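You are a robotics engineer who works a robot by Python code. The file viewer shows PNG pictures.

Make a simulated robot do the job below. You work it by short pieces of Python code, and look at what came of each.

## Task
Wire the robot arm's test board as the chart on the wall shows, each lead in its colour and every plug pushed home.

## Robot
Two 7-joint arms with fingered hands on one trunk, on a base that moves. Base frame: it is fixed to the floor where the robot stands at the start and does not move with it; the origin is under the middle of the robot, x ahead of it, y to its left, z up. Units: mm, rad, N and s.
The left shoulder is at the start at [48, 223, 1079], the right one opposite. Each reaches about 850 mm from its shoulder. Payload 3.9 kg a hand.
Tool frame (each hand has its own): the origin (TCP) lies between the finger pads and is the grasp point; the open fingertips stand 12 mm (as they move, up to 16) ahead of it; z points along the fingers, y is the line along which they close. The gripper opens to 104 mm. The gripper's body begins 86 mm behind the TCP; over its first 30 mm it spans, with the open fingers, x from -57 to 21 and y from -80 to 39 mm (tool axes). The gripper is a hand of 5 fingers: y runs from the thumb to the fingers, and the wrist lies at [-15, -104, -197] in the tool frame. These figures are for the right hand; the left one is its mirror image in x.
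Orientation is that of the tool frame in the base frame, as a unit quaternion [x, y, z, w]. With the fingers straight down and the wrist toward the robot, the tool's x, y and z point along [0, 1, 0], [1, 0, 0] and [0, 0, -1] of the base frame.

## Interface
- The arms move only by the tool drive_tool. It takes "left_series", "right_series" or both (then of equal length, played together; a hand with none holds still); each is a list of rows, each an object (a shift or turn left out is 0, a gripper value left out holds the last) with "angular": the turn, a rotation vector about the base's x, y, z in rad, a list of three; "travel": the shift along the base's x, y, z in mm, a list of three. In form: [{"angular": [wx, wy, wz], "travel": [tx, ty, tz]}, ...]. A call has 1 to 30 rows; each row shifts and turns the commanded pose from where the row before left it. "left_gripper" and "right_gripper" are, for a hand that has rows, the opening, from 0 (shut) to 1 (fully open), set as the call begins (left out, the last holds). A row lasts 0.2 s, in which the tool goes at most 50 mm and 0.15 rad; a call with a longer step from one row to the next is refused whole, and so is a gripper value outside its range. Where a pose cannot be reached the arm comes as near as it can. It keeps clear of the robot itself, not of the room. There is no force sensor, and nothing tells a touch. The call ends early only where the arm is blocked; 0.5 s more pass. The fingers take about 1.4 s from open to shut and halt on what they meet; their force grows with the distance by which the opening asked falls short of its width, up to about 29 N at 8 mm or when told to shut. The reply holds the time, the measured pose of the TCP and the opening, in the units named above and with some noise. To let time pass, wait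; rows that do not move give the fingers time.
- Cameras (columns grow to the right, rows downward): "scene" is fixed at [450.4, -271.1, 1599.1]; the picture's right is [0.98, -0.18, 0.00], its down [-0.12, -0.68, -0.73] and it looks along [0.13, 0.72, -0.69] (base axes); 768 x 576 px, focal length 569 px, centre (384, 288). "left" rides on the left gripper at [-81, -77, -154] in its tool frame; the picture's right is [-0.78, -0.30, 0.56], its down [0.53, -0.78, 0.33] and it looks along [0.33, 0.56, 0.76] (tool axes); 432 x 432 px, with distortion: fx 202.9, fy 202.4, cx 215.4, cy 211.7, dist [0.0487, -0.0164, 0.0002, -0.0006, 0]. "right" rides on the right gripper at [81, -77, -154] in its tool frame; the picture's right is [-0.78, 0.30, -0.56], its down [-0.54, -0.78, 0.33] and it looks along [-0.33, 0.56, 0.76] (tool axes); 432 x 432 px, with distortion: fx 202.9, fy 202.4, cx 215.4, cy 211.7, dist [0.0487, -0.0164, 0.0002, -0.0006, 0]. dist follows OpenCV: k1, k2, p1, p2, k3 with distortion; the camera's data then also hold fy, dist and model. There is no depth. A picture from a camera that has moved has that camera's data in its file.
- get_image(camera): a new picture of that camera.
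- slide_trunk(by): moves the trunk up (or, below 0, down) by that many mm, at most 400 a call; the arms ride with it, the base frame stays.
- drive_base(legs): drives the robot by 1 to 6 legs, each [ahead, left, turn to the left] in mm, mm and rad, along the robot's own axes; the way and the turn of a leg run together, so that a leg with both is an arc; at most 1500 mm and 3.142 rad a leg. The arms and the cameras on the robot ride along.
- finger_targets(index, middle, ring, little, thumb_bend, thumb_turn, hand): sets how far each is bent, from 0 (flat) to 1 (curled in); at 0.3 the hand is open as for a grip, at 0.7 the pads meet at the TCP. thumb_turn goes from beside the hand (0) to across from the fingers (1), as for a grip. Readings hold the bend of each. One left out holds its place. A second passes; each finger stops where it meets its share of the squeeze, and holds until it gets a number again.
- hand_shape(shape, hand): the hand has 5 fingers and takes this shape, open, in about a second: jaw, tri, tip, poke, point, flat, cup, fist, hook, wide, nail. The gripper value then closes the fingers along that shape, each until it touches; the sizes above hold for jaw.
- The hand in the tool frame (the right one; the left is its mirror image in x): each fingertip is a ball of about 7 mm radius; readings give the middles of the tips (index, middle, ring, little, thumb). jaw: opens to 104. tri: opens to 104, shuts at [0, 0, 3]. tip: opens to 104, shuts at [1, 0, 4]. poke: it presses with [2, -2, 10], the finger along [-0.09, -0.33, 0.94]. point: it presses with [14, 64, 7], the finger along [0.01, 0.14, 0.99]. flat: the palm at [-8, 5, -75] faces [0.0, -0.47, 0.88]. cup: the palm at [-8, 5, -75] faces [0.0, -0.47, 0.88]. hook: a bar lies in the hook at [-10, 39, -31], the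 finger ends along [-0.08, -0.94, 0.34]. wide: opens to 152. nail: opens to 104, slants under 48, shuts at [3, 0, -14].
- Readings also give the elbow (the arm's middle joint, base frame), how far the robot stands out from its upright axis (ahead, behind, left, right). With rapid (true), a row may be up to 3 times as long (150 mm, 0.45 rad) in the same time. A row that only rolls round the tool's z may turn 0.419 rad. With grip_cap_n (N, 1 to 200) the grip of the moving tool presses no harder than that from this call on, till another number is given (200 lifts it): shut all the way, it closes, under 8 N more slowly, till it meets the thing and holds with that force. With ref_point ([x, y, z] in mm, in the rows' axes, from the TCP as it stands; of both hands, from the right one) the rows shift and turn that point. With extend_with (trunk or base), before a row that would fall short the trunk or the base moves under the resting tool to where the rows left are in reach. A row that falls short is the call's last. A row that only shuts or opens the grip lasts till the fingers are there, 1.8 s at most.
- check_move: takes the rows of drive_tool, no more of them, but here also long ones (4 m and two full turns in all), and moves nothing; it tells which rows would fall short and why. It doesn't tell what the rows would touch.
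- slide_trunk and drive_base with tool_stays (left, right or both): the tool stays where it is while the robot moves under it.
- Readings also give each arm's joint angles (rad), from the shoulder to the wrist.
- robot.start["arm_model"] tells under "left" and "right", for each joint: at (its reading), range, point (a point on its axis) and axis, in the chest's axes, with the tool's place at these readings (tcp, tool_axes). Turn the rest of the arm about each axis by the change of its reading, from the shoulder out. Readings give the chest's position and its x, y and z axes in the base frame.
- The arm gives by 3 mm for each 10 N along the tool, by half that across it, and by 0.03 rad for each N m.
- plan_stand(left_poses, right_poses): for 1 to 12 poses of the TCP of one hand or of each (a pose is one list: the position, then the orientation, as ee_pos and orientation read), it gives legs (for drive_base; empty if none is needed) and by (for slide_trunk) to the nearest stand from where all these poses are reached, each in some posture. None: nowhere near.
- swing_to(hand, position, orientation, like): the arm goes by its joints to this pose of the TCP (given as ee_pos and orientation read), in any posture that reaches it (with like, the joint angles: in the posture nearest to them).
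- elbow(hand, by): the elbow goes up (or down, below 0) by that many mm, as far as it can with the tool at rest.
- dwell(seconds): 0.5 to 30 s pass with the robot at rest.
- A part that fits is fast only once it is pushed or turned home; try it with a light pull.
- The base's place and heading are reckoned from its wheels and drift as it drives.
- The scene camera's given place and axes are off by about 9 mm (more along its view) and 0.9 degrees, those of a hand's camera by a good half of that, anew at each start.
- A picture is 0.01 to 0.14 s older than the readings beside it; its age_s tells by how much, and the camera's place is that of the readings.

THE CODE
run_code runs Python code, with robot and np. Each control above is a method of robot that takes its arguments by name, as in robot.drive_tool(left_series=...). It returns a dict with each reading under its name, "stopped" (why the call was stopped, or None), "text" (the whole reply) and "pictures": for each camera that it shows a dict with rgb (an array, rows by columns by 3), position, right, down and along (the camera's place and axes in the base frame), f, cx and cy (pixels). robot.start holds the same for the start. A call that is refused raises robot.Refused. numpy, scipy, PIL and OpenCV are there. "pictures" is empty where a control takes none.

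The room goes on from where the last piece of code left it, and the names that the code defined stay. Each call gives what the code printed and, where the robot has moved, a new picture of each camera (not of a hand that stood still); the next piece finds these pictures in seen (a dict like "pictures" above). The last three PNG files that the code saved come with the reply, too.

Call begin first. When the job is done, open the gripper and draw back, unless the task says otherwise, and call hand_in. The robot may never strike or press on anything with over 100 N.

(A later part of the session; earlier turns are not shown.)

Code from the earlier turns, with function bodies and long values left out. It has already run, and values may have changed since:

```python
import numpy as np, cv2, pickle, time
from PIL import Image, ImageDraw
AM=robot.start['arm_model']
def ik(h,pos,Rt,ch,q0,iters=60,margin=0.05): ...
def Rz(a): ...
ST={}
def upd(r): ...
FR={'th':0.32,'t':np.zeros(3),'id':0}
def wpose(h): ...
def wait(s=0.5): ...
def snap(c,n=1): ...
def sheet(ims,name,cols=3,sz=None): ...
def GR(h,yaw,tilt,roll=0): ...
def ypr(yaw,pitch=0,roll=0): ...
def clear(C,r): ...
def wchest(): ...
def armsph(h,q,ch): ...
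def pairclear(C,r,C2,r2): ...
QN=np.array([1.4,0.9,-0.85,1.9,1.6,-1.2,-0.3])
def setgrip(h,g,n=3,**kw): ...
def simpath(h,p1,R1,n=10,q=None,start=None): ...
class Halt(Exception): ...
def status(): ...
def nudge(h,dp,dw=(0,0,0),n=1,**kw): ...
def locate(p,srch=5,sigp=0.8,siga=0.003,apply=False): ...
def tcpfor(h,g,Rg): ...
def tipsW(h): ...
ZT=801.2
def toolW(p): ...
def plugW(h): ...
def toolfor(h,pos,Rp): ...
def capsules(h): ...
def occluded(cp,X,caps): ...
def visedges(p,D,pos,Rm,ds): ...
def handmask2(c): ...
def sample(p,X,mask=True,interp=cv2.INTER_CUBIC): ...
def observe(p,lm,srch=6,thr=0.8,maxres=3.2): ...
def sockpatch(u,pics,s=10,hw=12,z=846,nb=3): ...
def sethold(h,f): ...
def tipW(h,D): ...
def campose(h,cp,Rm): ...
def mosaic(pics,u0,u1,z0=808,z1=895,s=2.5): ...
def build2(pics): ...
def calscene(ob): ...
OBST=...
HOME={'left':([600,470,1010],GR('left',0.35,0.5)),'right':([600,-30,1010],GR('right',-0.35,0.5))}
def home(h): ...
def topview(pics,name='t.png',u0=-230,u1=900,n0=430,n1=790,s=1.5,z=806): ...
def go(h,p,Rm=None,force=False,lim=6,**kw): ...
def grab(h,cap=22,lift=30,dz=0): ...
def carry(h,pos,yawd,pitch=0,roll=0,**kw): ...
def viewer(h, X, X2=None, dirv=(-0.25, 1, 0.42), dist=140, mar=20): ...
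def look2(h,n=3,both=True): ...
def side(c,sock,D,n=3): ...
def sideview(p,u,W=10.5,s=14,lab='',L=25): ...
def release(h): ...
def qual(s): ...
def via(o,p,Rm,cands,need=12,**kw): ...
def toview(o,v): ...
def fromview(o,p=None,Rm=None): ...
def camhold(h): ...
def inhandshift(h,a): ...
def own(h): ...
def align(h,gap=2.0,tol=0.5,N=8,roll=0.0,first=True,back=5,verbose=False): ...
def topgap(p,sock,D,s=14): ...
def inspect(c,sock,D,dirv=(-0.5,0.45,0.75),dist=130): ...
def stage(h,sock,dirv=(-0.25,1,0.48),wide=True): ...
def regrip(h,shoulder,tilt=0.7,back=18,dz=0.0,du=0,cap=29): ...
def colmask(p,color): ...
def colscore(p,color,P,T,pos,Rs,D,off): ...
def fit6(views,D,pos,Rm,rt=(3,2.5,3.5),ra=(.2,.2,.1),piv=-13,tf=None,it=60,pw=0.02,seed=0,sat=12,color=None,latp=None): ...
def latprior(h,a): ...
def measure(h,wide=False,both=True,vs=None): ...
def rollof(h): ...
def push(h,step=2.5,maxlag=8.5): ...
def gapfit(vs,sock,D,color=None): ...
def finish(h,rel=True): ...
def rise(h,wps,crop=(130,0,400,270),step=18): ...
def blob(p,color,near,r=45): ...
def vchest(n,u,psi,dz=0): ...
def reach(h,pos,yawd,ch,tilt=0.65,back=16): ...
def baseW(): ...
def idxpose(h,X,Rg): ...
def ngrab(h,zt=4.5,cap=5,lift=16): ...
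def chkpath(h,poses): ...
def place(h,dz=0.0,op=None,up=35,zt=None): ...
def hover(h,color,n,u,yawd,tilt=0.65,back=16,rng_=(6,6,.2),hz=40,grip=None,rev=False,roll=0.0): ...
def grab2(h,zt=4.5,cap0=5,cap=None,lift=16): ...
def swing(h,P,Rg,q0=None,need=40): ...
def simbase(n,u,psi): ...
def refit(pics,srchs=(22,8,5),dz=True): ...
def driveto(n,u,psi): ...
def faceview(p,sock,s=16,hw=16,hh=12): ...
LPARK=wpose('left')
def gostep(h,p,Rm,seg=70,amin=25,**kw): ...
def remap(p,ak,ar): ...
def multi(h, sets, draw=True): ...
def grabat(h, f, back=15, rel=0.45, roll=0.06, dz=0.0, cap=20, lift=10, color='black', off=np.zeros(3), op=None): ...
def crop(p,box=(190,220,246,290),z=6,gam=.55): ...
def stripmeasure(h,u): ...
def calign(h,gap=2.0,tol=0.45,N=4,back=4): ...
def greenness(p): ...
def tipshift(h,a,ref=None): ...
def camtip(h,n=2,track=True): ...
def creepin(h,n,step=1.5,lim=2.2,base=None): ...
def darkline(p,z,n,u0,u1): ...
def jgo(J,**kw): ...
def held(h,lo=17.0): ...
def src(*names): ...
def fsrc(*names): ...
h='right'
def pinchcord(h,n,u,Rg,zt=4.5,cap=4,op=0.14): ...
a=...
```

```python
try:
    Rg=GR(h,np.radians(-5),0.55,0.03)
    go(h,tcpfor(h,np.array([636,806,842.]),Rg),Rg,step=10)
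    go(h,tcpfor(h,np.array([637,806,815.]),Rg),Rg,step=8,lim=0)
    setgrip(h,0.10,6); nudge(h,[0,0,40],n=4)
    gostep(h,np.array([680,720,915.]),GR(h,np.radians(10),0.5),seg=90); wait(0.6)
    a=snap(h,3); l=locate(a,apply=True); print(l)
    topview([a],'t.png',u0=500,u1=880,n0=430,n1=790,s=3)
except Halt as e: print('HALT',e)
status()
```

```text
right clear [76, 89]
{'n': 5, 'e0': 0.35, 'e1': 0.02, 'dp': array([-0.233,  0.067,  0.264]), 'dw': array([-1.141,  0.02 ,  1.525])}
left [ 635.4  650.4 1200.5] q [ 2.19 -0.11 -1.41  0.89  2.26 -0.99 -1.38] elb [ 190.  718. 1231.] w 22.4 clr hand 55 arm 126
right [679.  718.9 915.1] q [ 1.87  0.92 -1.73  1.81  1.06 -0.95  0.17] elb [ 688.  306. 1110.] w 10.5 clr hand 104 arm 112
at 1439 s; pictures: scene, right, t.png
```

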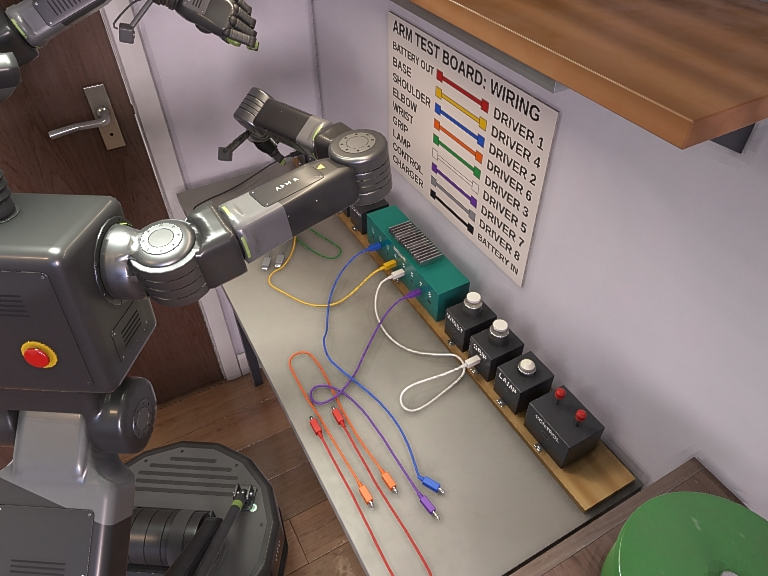

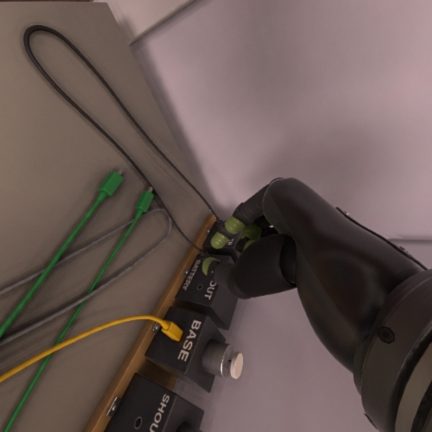

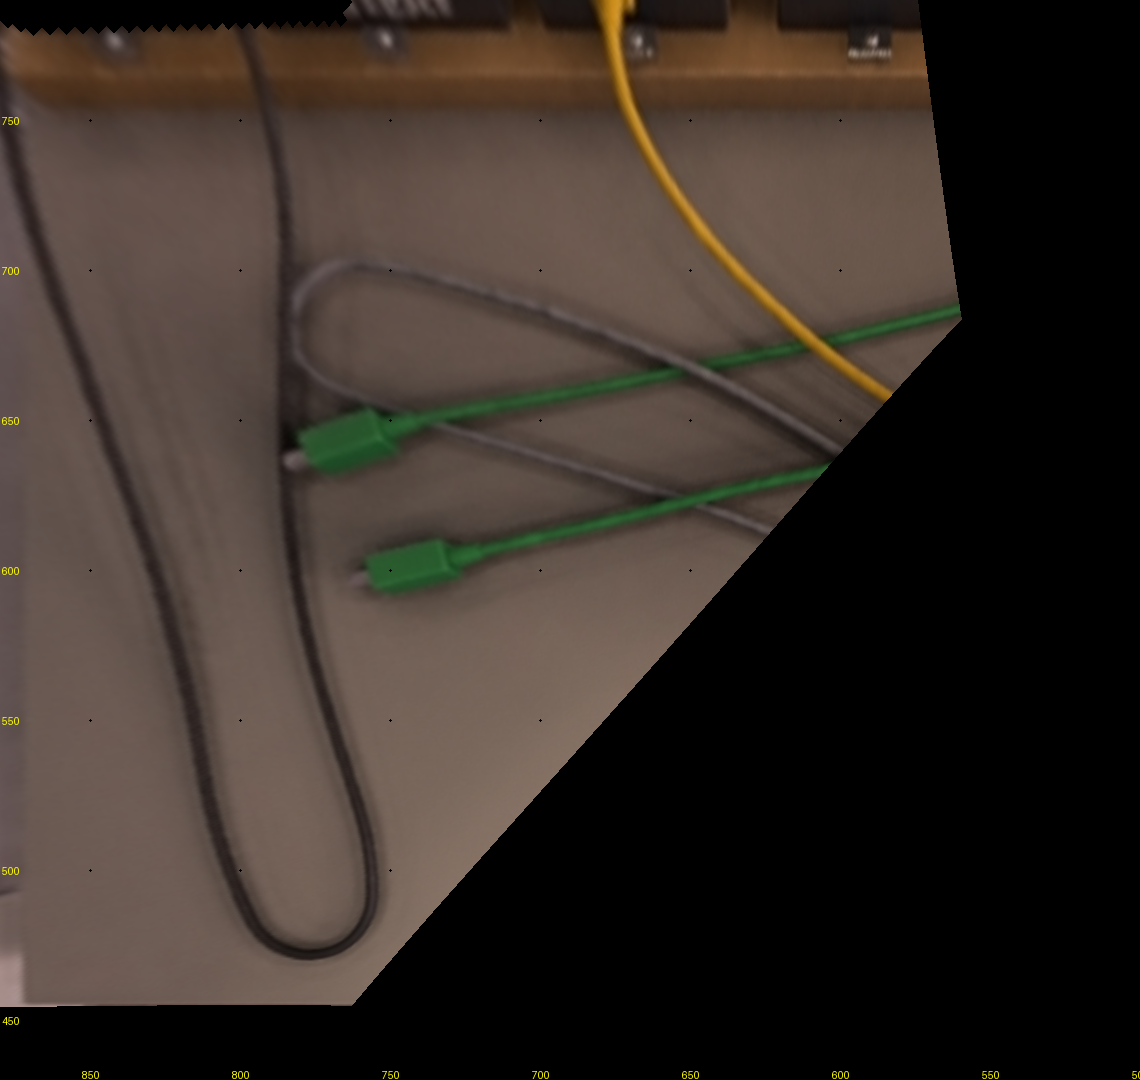

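```python
try:
    gostep('left',*LPARK,seg=130)
    gostep('right',np.array([590,590,1020.]),GR('right',np.radians(50),0.65),seg=100)
    print(baseW()); print(simbase(153,188,baseW()[2]))
    b=baseW()
    # second part: turning at A
    def simbase2(legs):
        b=baseW(); ch=wchest(); out=[]; prev=np.array(b,float)
        for L in legs:
            L=np.array(L,float); o_=[]
            for t in np.linspace(0,1,9):
                c=prev+(L-prev)*t; A=Rz(c[2]-b[2]); c2=(A@(ch[0]-[b[0],b[1],0])+[c[0],c[1],0],A@ch[1]); m=[]
                for hh in ('left','right'):
                    C,r,_,_=armsph(hh,ST[hh+'_joint angles'],c2); m.append(round(clear(C,r).min()))
                o_.append(m)
            out.append(o_); prev=L
        return out
    print(simbase2([(153,188,b[2]),(153,188,0)]))
except Halt as e: print('HALT',e)
status(); print(HOME)
```

```text
left clear [91, 80, 80]
right clear [113, 118, 110]
[148.078 345.745   0.995]
[[81, 110], [100, 110], [120, 110], [140, 109], [159, 109], [179, 109], [199, 109], [219, 108], [238, 108]]
[[[81, 110], [100, 110], [120, 110], [140, 109], [159, 109], [179, 109], [199, 109], [219, 108], [238, 108]], [[238, 108], [218, 105], [187, 97], [160, 74], [138, 90], [123, 122], [113, 137], [110, 158], [112, 187]]]
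left [ 399.1  655.  1329.9] q [ 2.46  0.53 -1.3   1.57  2.27 -1.04 -1.08] elb [ -23.  761. 1290.] w 22.4 clr hand 173 arm 81
right [ 589.6  591.1 1020.3] q [ 2.03  1.37 -1.54  2.22  1.73 -0.93 -0.75] elb [ 672.  159. 1111.] w 10.5 clr hand 110 arm 128
{'left': ([600, 470, 1010], array([[ 0.824,  0.343,  0.45 ],
       [ 0.301, -0.939,  0.164],
       [ 0.479,  0.   , -0.878]])), 'right': ([600, -30, 1010], array([[-0.824,  0.343,  0.45 ],
       [ 0.301,  0.939, -0.164],
       [-0.479,  0.   , -0.878]]))}
at 1446 s; pictures: scene, right, left
```

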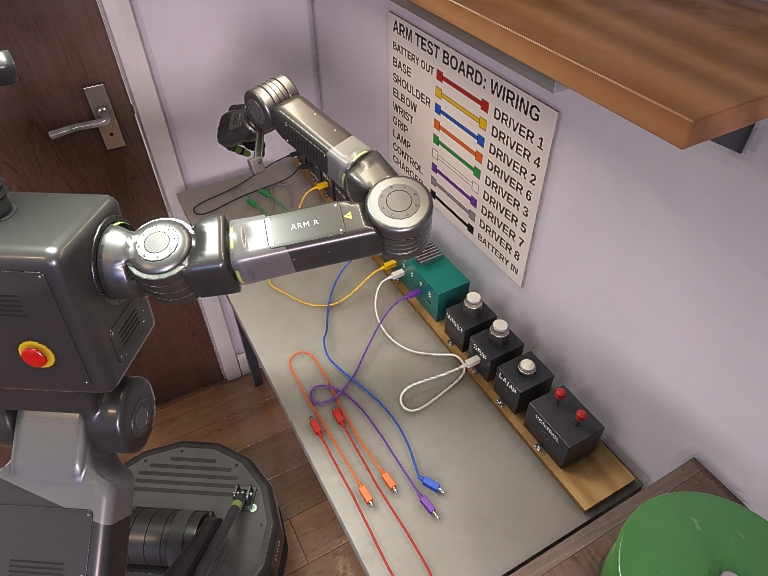

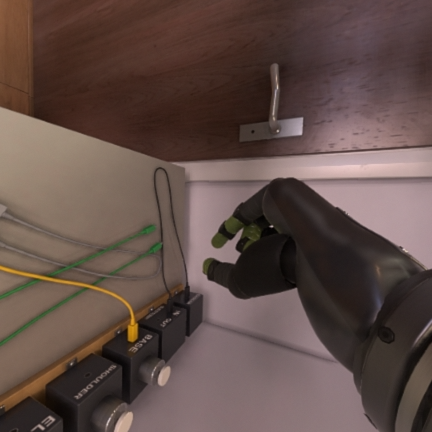

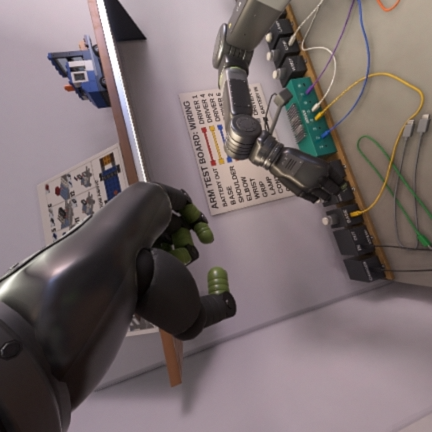

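```python
fsrc('refit','home')
try:
    driveto(153,188,0.0)
    refit([snap('right',2),snap('left',2)])
    print(FR,baseW())
except Halt as e: print('HALT',e)
status()
```

```text
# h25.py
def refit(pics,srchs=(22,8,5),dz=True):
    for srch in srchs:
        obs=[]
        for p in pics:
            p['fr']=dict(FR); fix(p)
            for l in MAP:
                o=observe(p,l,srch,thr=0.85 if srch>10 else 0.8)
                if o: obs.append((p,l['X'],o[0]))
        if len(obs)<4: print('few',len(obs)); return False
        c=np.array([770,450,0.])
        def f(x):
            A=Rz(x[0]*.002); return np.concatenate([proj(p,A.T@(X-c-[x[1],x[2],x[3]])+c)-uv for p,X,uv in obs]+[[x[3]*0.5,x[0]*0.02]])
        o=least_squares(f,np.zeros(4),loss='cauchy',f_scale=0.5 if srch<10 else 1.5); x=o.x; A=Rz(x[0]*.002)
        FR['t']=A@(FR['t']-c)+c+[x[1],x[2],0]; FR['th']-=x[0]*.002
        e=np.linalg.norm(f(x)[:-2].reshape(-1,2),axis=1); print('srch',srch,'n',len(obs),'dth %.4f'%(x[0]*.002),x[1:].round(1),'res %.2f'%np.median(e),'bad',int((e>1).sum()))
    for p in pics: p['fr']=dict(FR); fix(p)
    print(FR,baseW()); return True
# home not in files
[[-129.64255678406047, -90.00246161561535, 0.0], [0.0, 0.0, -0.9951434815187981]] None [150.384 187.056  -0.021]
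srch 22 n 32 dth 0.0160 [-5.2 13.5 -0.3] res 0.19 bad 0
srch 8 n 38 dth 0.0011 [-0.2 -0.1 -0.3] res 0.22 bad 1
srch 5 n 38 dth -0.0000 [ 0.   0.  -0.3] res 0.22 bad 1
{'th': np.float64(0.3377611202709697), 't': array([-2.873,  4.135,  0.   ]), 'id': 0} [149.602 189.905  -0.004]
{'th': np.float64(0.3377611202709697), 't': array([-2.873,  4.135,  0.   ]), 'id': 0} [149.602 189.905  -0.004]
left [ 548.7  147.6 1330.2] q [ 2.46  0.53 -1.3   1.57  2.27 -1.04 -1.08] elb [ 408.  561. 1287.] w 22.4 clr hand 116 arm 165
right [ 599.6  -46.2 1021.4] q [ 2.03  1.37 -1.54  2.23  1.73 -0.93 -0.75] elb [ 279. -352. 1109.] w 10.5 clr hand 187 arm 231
at 1451 s; pictures: scene, right, left
```

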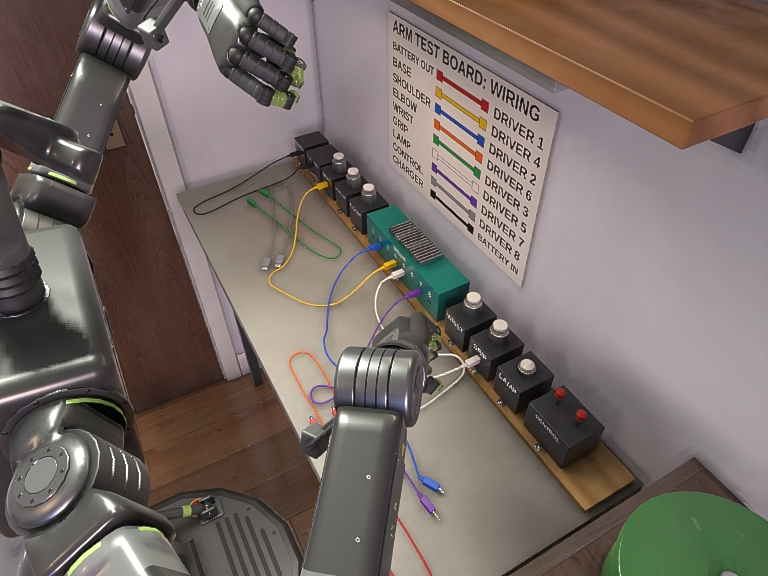

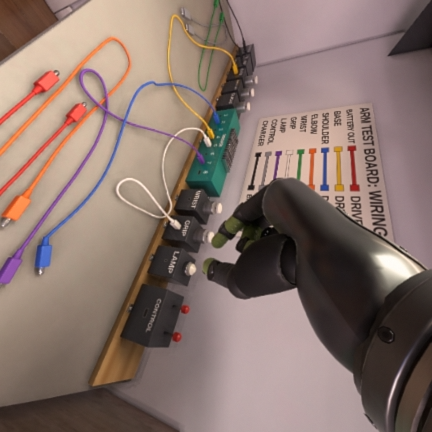

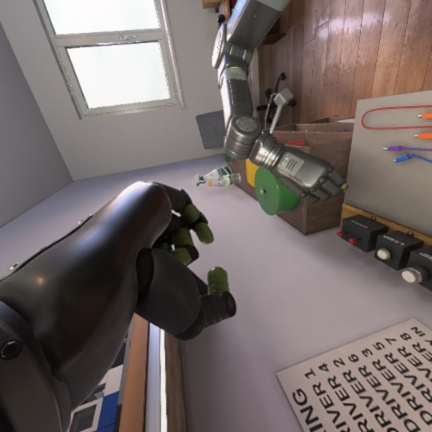

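```python
try:
    gostep('left',np.array([560,450,1250.]),wpose('left')[1],seg=100)
    gostep('left',np.array(HOME['left'][0],float),HOME['left'][1],seg=100)
    status()
    upd(robot.hand_shape(shape='tip',hand='left')); setgrip('left',0.22,5)
    gostep('right',np.array(HOME['right'][0],float),HOME['right'][1],seg=100); wait(0.6)
    pl,pr=snap('left',2),snap('right',2)
    refit([pl,pr],srchs=(6,4))
    topview([pl,pr],'t.png',s=1.7)
except Halt as e: print('HALT',e)
status(); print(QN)
fsrc('stage','finish','push','side','gapfit','fromview','viewer','measure','camhold','inspect')
```

```text
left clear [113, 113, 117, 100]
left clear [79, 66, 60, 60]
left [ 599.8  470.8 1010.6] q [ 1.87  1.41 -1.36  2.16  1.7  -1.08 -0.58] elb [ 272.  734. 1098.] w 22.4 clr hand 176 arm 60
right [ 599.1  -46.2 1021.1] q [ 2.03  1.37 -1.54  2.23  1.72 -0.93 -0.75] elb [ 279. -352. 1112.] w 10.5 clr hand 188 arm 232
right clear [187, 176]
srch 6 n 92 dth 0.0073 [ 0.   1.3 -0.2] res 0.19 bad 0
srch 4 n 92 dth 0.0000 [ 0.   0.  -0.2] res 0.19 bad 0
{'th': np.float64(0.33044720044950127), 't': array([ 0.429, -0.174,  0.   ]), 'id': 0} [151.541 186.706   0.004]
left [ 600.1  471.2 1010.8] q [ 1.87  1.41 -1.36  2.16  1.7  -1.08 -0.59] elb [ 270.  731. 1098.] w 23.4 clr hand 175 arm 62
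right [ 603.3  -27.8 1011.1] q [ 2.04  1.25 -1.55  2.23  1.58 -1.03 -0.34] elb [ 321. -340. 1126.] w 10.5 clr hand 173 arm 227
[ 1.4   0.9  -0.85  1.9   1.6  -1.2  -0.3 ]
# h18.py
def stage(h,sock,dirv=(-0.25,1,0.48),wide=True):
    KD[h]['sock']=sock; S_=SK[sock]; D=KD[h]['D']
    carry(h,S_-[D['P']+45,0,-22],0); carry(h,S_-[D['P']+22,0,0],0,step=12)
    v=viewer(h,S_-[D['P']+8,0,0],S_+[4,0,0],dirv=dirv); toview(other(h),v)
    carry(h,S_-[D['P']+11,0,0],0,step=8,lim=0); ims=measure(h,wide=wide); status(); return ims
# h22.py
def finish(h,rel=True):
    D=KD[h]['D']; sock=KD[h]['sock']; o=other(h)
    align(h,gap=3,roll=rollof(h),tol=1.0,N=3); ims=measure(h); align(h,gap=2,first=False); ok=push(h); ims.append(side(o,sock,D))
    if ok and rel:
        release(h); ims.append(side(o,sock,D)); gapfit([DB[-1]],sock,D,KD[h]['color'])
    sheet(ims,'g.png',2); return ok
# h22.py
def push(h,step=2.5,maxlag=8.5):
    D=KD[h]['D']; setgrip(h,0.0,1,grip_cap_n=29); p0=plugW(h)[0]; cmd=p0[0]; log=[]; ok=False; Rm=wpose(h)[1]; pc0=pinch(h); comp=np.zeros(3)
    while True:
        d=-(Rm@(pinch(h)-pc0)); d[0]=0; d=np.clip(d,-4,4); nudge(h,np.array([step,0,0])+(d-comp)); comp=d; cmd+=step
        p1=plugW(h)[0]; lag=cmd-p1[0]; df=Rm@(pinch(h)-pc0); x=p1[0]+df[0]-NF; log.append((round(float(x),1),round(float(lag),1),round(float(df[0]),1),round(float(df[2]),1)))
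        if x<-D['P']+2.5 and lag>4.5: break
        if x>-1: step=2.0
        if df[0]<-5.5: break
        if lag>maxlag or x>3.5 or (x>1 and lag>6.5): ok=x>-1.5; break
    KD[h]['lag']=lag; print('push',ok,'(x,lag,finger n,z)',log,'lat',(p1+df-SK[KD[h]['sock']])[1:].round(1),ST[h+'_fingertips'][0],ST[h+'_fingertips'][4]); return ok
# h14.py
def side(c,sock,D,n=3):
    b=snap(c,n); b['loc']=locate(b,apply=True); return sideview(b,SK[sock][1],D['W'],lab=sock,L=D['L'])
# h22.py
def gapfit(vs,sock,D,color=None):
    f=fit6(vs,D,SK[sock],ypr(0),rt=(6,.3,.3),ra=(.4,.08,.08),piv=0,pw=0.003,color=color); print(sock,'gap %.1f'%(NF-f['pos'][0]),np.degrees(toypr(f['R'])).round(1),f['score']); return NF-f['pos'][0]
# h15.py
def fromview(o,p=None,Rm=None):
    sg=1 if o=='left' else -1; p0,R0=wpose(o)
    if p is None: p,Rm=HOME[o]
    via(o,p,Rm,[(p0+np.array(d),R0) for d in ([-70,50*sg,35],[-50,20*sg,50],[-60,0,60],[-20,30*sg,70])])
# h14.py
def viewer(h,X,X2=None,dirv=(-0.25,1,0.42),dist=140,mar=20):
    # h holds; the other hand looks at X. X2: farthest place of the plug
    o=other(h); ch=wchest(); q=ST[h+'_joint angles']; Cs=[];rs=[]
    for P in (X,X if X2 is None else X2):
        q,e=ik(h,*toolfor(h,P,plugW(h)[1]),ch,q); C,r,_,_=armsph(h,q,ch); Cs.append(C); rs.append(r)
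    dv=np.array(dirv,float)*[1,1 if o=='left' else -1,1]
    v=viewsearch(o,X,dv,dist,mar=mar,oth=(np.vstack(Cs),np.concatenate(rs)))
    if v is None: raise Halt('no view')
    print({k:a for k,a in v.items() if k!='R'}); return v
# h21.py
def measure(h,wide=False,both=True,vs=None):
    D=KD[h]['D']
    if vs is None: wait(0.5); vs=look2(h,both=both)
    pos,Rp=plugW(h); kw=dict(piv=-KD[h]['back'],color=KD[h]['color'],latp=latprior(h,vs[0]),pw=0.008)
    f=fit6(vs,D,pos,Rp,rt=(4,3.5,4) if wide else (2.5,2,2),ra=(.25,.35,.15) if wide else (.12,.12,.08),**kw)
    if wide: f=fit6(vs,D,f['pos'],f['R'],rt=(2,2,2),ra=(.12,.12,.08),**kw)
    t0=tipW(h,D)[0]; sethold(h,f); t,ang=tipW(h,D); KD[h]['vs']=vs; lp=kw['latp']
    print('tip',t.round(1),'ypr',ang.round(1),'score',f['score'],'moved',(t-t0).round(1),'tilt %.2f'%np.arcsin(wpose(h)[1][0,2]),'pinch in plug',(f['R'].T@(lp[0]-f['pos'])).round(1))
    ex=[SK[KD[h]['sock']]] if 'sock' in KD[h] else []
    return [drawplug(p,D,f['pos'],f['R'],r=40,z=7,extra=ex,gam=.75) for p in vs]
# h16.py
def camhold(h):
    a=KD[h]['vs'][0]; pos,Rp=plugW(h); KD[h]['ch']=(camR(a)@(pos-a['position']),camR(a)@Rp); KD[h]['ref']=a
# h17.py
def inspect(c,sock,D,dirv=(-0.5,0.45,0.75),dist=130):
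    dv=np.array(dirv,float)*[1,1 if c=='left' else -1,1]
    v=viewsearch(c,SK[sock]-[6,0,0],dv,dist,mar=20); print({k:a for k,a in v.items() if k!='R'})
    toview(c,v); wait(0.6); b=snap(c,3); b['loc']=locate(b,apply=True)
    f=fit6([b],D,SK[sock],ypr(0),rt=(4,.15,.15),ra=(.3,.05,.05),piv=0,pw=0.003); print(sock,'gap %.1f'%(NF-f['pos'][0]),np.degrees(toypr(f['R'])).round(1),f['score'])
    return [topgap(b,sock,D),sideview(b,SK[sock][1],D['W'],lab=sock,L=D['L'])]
at 1467 s; pictures: scene, right, left, t.png
```

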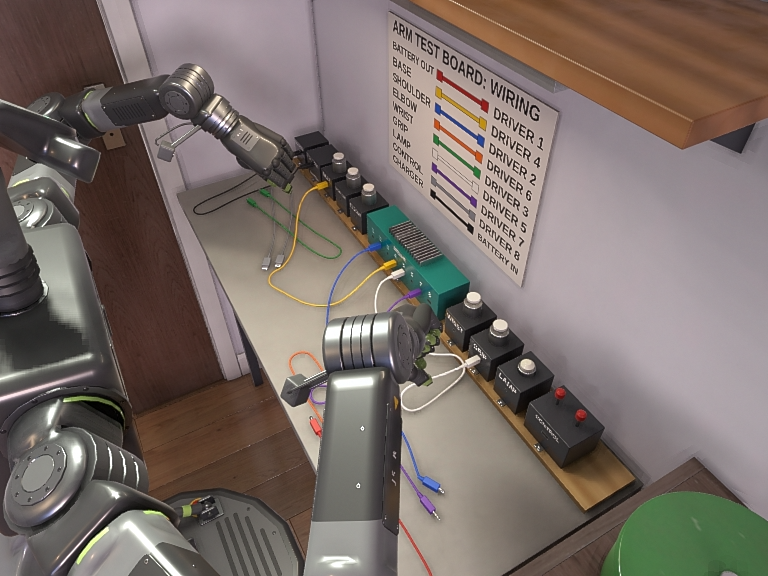

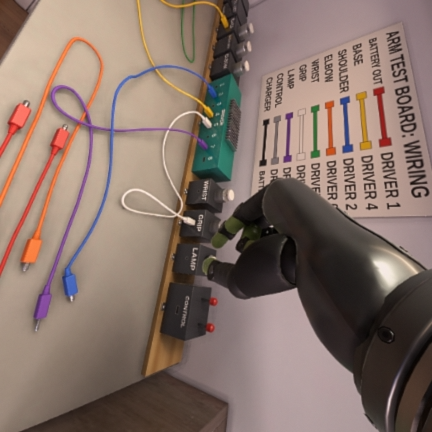

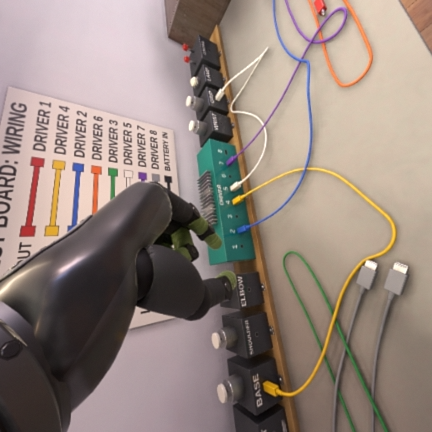

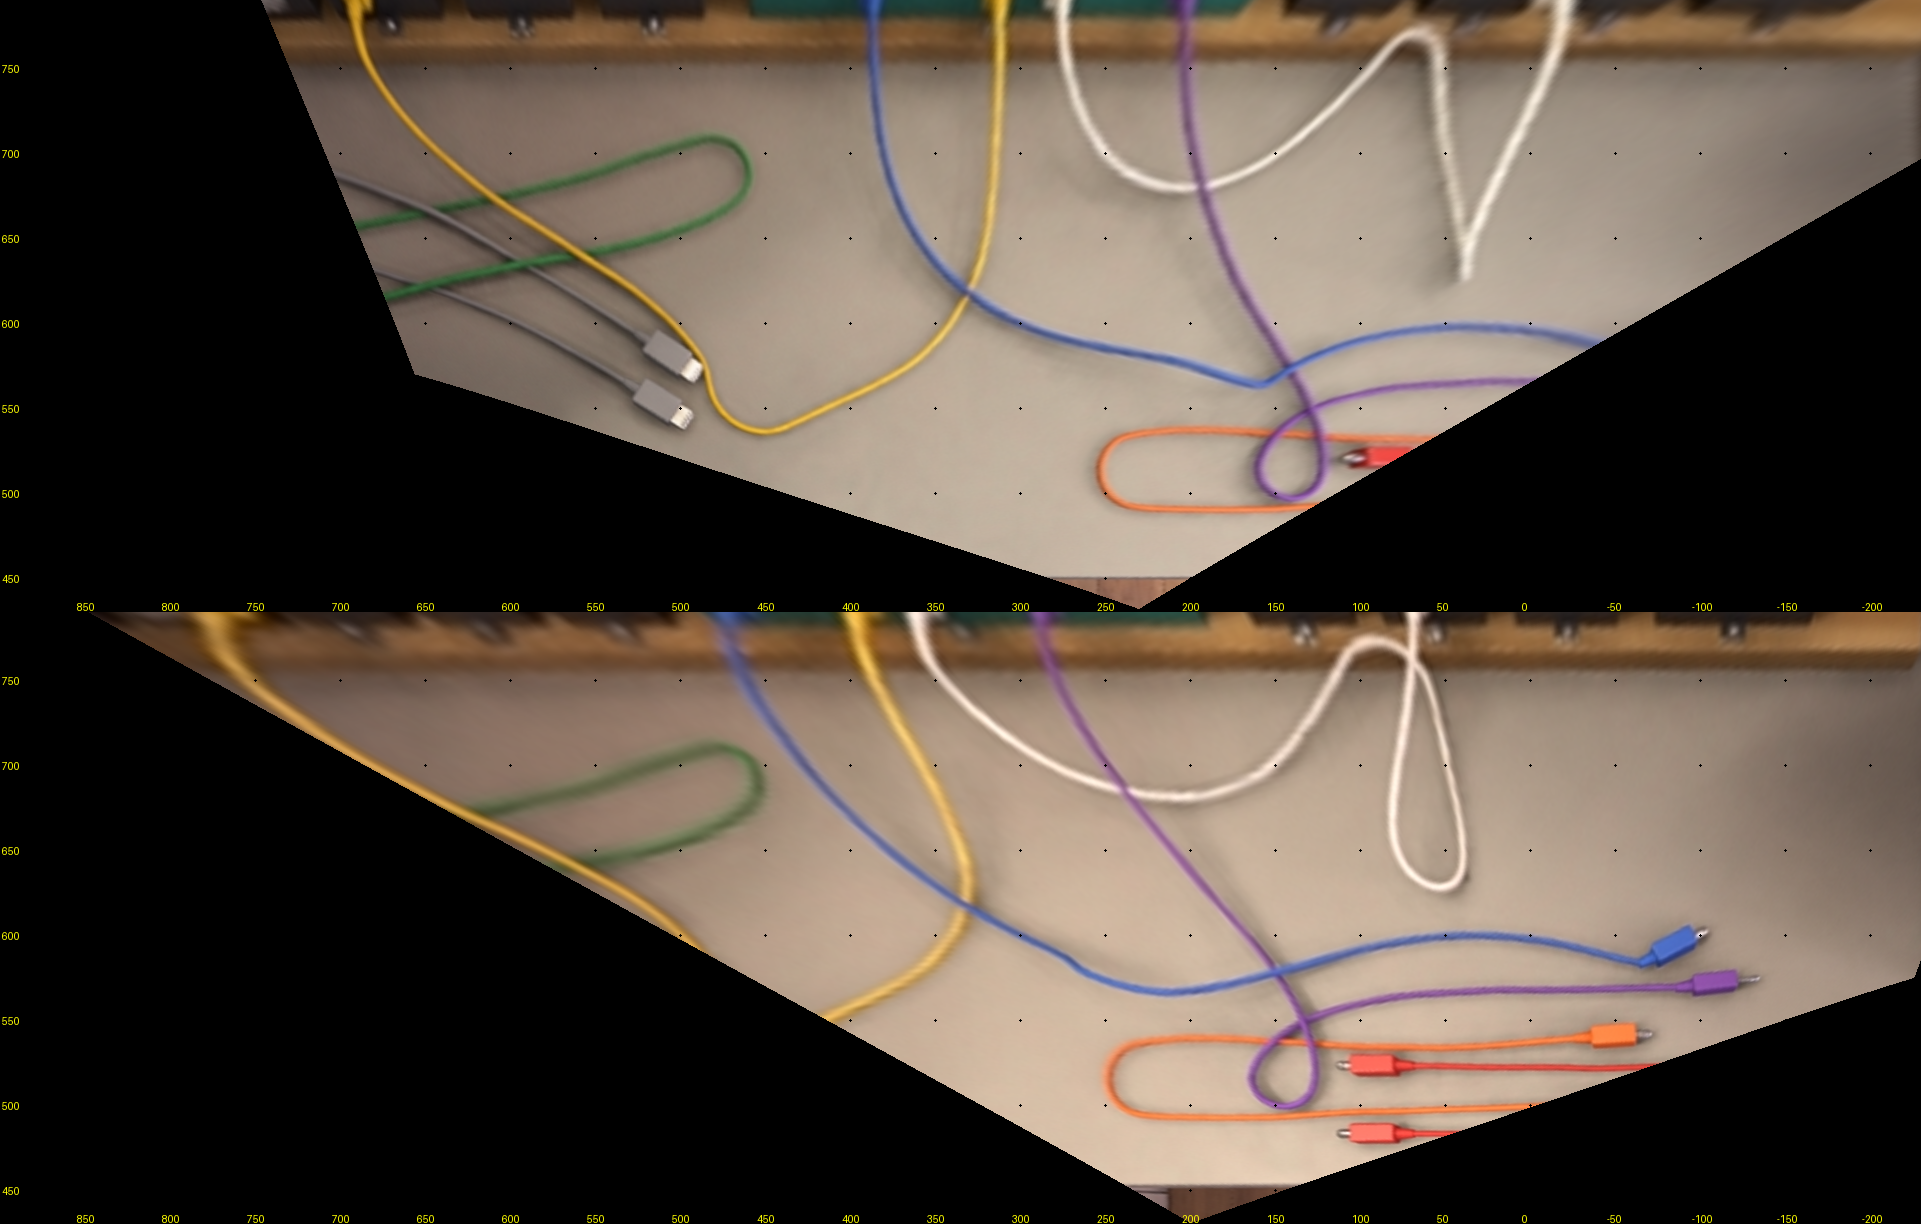

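```python
fsrc('simpath','ik')
for nm,(n_,u_,y_) in dict(blue=(596,-100,-65),or1=(539,-61,-86),or2=(499,-63,-89)).items():
    for tl in (0.65,0.5):
        Rg=GR('left',np.radians(y_),tl); g=np.array([n_,u_,ZT+7])+ypr(np.radians(y_))@[-16,0,0]; P=tcpfor('left',g,Rg)
        q,e=ik('left',P,Rg,wchest(),np.array(ST['left_joint angles'])); C,r,_,_=armsph('left',q,wchest())
        print(nm,tl,q.round(2),round(e,4),clear(C,r)[-4:].round(),chkpath('left',[(np.array([600,300,930.]),GR('left',np.radians(-20),tl)),(P+[0,0,80],Rg),(P,Rg)])[:200])
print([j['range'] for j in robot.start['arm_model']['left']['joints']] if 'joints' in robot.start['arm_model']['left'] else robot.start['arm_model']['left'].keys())
```

```text
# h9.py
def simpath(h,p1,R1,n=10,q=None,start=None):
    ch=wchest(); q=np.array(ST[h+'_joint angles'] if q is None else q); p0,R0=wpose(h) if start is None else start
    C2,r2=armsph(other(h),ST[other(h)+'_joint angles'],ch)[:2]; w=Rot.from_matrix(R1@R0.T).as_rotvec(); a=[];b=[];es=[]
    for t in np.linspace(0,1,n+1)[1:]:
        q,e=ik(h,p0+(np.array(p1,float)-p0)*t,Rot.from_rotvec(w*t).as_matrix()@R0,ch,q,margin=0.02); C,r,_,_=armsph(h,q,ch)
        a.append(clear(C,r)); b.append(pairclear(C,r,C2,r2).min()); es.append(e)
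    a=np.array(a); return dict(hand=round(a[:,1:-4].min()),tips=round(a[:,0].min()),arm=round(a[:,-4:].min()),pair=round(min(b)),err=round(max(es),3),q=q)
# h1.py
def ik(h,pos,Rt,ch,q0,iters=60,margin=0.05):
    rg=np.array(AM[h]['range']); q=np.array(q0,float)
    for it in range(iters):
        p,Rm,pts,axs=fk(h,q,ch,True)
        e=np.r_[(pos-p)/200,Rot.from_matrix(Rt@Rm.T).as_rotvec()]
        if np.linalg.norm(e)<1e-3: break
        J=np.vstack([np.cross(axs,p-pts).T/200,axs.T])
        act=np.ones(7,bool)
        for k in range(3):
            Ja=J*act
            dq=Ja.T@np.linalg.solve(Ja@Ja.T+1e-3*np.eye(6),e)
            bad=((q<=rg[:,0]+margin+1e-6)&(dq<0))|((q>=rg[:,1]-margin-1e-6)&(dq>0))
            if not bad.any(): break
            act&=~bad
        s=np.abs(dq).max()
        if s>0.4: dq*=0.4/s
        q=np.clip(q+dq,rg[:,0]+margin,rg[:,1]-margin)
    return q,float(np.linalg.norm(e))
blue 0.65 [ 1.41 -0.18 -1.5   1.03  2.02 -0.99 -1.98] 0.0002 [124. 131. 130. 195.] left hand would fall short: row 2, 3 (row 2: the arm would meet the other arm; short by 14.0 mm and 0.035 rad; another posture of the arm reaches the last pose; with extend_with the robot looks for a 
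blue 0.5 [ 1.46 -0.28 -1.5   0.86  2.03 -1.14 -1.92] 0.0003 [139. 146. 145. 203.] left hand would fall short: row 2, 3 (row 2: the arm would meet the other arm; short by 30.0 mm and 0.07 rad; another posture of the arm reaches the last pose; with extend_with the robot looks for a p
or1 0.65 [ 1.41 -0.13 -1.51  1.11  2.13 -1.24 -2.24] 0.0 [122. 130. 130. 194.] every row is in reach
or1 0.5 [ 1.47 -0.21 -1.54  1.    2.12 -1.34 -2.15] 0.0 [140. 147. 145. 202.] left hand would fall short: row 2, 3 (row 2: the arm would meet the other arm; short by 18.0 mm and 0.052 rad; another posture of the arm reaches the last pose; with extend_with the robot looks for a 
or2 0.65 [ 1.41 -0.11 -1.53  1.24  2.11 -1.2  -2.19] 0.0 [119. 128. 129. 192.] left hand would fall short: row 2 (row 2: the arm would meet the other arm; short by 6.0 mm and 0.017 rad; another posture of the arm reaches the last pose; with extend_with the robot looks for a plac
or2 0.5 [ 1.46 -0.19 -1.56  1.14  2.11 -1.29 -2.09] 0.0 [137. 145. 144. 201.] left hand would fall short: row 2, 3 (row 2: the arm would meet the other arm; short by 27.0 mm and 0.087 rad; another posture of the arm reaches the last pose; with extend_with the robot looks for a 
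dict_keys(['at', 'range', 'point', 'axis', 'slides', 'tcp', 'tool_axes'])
at 1467 s; pictures: scene
```

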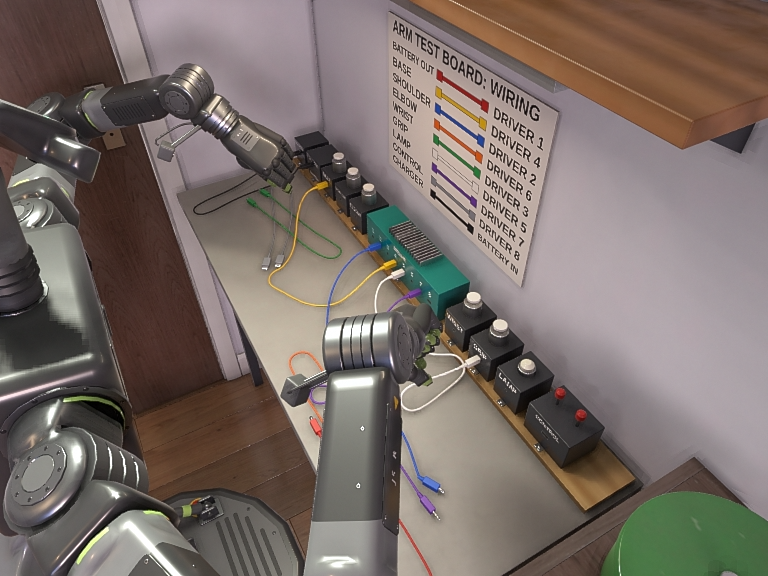

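```python
fsrc('clear','via'); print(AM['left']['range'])
Rg=GR('left',np.radians(-65),0.65); g=np.array([596,-100,ZT+7])+ypr(np.radians(-65))@[-16,0,0]; P=tcpfor('left',g,Rg)
CL=[];RL=[]
for dz in (0,100):
    q,e=ik('left',P+[0,0,dz],Rg,wchest(),np.array(ST['left_joint angles'])); C,r,_,_=armsph('left',q,wchest()); CL.append(C); RL.append(r)
CL=np.vstack(CL);RL=np.concatenate(RL)
for p,y,t in [((600,-200,1150),-20,0.9),((560,-230,1200),-30,1.1),((600,-250,1200),-30,1.2),((520,-260,1150),-50,0.9),((620,-200,1220),-10,1.3)]:
    R_=GR('right',np.radians(y),t); s=simpath('right',np.array(p,float),R_); C,r,_,_=armsph('right',s['q'],wchest())
    print(p,y,t,{k:v for k,v in s.items() if k!='q'},s['q'].round(2),round(pairclear(C,r,CL,RL).min()),chkpath('right',[(np.array(p,float),R_)])[:100])
```

```text
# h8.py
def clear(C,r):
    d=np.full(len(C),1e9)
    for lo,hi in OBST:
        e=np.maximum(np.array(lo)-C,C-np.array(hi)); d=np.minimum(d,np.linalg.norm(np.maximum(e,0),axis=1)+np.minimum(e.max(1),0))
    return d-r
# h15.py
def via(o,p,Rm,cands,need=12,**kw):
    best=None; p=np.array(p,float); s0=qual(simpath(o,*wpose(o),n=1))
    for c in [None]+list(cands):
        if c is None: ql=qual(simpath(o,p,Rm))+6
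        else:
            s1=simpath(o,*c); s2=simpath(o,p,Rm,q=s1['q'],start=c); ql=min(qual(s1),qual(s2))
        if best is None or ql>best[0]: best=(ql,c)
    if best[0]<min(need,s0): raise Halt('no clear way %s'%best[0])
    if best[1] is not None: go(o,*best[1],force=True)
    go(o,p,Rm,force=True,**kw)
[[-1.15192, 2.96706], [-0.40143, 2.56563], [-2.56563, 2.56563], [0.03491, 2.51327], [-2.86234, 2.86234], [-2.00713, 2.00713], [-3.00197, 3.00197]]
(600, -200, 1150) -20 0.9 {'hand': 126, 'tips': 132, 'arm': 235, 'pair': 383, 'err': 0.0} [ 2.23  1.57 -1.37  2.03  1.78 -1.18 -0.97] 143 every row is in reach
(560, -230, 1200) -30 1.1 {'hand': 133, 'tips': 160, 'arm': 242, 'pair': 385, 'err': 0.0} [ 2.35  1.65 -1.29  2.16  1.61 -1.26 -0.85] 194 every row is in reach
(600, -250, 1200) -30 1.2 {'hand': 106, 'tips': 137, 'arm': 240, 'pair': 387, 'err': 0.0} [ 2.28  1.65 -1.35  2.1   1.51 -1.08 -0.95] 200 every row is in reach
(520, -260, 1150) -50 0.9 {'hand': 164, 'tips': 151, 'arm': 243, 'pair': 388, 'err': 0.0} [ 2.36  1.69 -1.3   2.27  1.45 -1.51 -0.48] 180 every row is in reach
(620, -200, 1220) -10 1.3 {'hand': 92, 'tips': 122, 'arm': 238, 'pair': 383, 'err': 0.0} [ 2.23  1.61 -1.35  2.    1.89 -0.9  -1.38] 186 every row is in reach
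at 1467 s; pictures: scene
```

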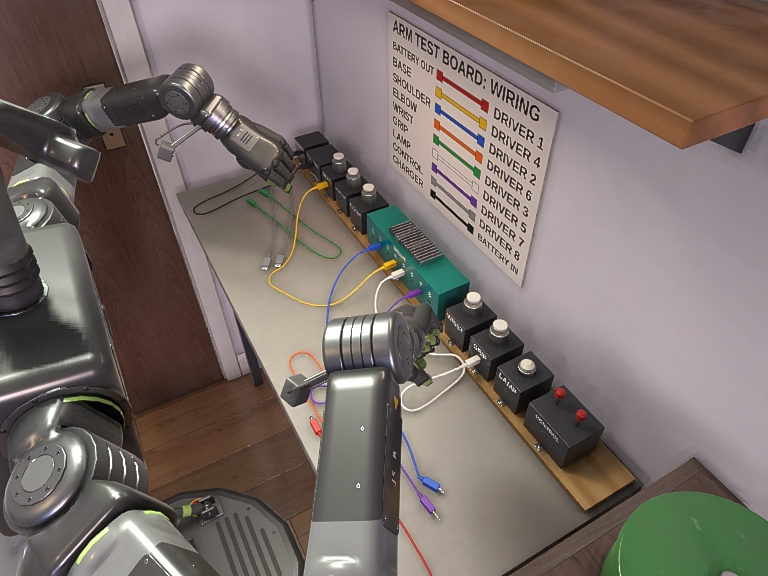

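```python
RPARK=(np.array([590,-190,1170.]),GR('right',np.radians(-20),1.0))
print(OBST)
try:
    gostep('right',*RPARK,seg=120)
    h='left'
    print(chkpath('left',[(np.array([610,300,930.]),GR('left',np.radians(-20),.65)),(P+[0,0,80],Rg),(P,Rg)])[:300])
    gostep(h,np.array([610,300,930.]),GR('left',np.radians(-20),.65),seg=110); status()
    gostep(h,P+[0,0,90],Rg,seg=110)
    im=hover(h,'blue',596,-100,-65); sheet([im],'a.png')
except Halt as e: print('HALT',e)
status()
```

```text
[([450, -225, 765], [880, 877, 801.2]), ([758, -215, 800], [880, 877, 814]), ([770, -162, 800], [870, 863, 875]), ([770, 182, 800], [860, 460, 888]), ([785, 260, 800], [850, 382, 902]), ([785, -145, 800], [815, 145, 917]), ([785, 500, 800], [815, 682, 917]), ([875, -900, 0], [1000, 1200, 2400]), ([-600, 912, 0], [1000, 1200, 2400]), ([570, -1000, 0], [880, -262, 930]), ([670, -480, 0], [880, -275, 1050]), ([670, -600, 1340], [880, 930, 1480]), ([225, 852, 1005], [378, 935, 1050])]
right clear [165, 122]
every row is in reach
left clear [68, 79, 97]
left [608.9 299.3 929.8] q [ 1.62  1.07 -1.44  2.12  1.79 -0.78 -1.18] elb [ 376.  687. 1074.] w 23.4 clr hand 130 arm 97
right [ 592.2 -191.2 1170.8] q [ 2.2   1.58 -1.28  2.08  1.75 -1.15 -0.96] elb [ 219. -364. 1096.] w 10.5 clr hand 123 arm 293
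left clear [111, 104, 98, 89]
seen [599.6 -94.3 806.4] -62.7 score 0.33
left [588.4 -82.5 852.6] q [ 1.51 -0.15 -1.51  1.09  2.08 -1.   -1.92] elb [ 517.  340. 1024.] w 19.8 clr hand 50 arm 152
right [ 592.7 -191.2 1170.6] q [ 2.2   1.58 -1.28  2.09  1.75 -1.16 -0.95] elb [ 218. -364. 1095.] w 10.5 clr hand 124 arm 293
at 1483 s; pictures: scene, right, left, a.png
```

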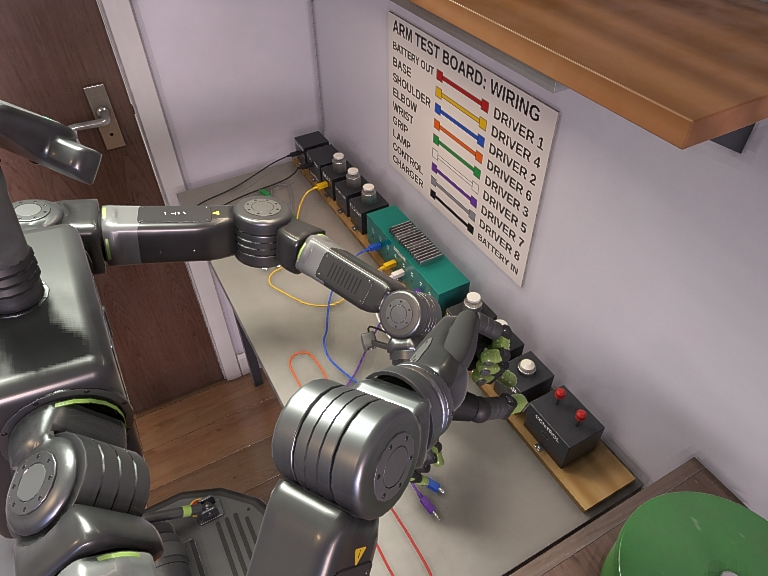

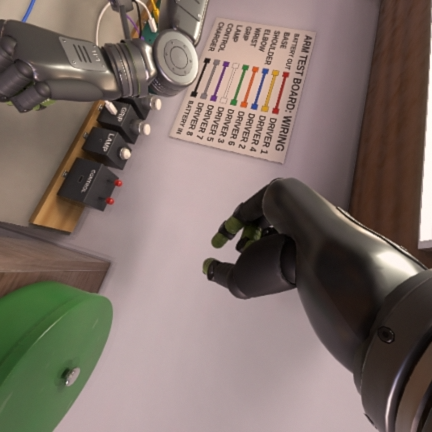

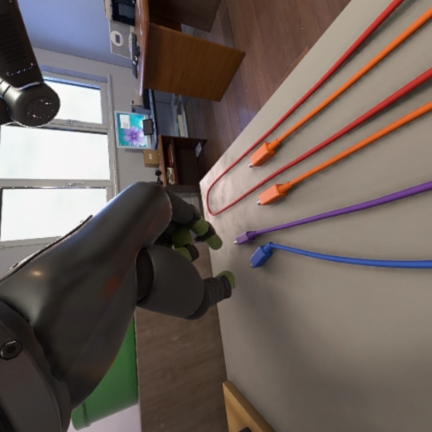

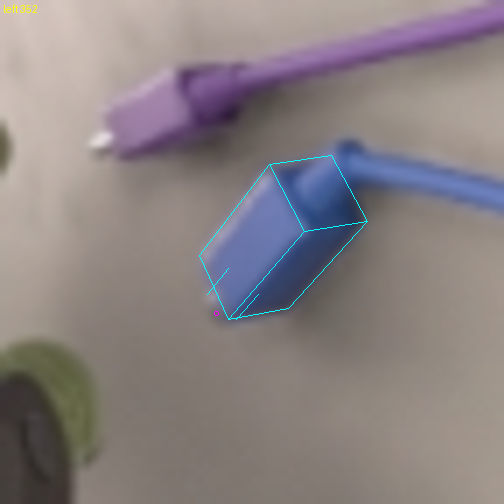

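```python
try:
    im=grab(h,cap=27); sheet([im],'a.png')
except Halt as e: print('HALT',e)
status()
```

```text
tips [[575.9, -88.6, 808.6], [608.3, -71.6, 810.1]] want [592.2 -80.1 806.4]
closed 6.2 4.8 [[584.1, -83.7, 807.6], [600.1, -74.2, 810.6]]
lifted 5.3 [-0.4, 9.8, 3.9] [-0.1, -10.5, 2.6]
left [589.6 -77.6 840.7] q [ 1.5  -0.13 -1.54  1.12  2.08 -0.94 -1.89] elb [ 517.  349. 1023.] w 5.3 clr hand 39 arm 149
right [ 592.7 -191.1 1170.7] q [ 2.2   1.58 -1.28  2.09  1.75 -1.16 -0.95] elb [ 220. -365. 1098.] w 10.5 clr hand 124 arm 292
at 1490 s; pictures: scene, left, a.png
```

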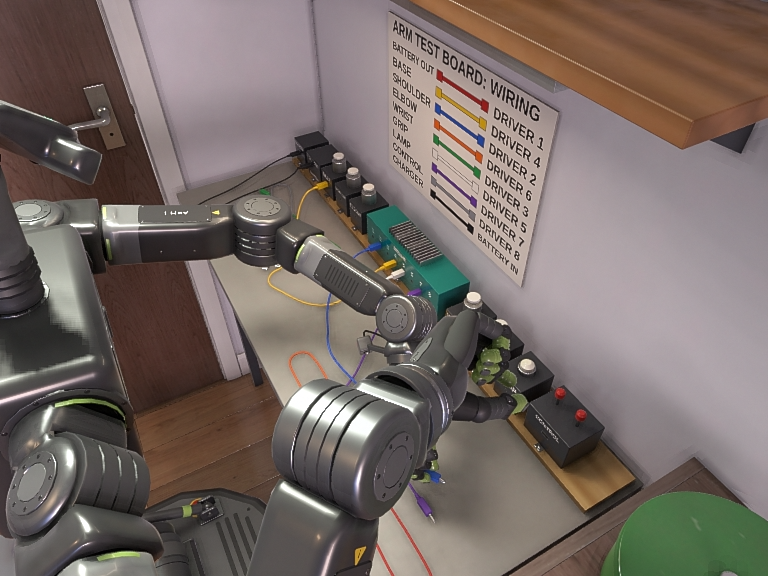

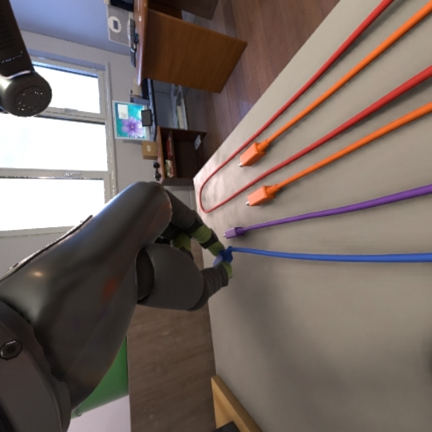

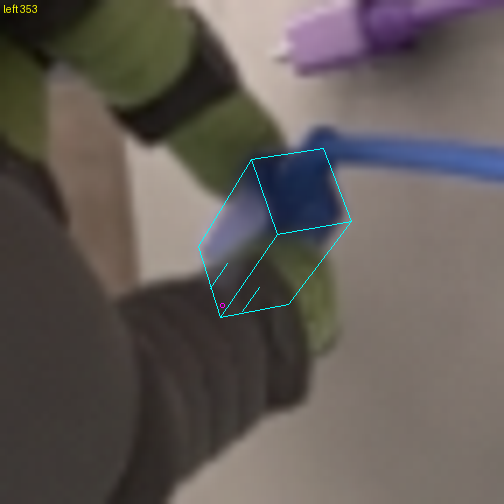

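```python
def carrys(h,pos,yawd,seg=110,**kw):
    kw.setdefault('step',25); gostep(h,*toolfor(h,np.array(pos,float),ypr(np.radians(yawd))),seg=seg,**kw)
try:
    carrys(h,(620,-20,930),-50); print(held(h,15))
    carrys(h,(660,250,960),-15); print(held(h,15))
    carrys(h,(700,480,900),0); print(held(h,15)); status()
    gostep('right',np.array([620,60,1020.]),HOME['right'][1],seg=120)
    X=np.array([745,480,850.]); v=viewer(h,X); toview('right',v)
    carry(h,X,0); ims=measure(h,wide=True); camhold(h); sheet(ims,'a.png',2)
except Halt as e: print('HALT',e)
status()
```

```text
left clear [76, 123]
([-0.4, 9.8, 3.9], [-0.1, -10.5, 2.6])
left clear [135, 145, 141]
([-0.4, 9.8, 3.9], [0.0, -10.8, 2.1])
left clear [110, 82, 68]
([-4.4, 8.0, 3.8], [1.2, -10.5, 2.1])
left [681.7 478.3 904. ] q [ 1.77  1.3  -1.7   1.85  1.99 -0.71 -1.45] elb [ 306.  722. 1088.] w 5.8 clr hand 93 arm 68
right [ 592.6 -192.  1171. ] q [ 2.2   1.58 -1.28  2.08  1.75 -1.15 -0.96] elb [ 217. -366. 1097.] w 10.5 clr hand 124 arm 293
right clear [143, 165, 157]
{'p': array([837.948, 450.72 , 974.318]), 'dir': array([-0.36, -0.87,  0.34]), 'dist': 156, 'ytr': array([0.3 , 1.35, 0.34]), 'uv': (59, 91), 'cost': np.float64(2.6)}
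left loc (12, 1.37, 0.05); right loc (12, 2.29, 0.08); tip [752.1 477.9 847.7] ypr [ 1.7 -3.8 -2.2] score 0.568 moved [-2.4 -2.1 -2.2] tilt 0.65 pinch in plug [-16.6   0.7   2.4]
left [725.6 478.6 855.2] q [ 1.65  1.18 -1.67  1.68  2.04 -0.65 -1.57] elb [ 343.  705. 1066.] w 6.0 clr hand 35 arm 75
right [837.5 447.6 976. ] q [ 1.42 -0.14 -1.33  0.91  0.07 -0.03 -0.06] elb [514.  33. 995.] w 10.5 clr hand 43 arm 121
at 1513 s; pictures: scene, right, left, a.png
```

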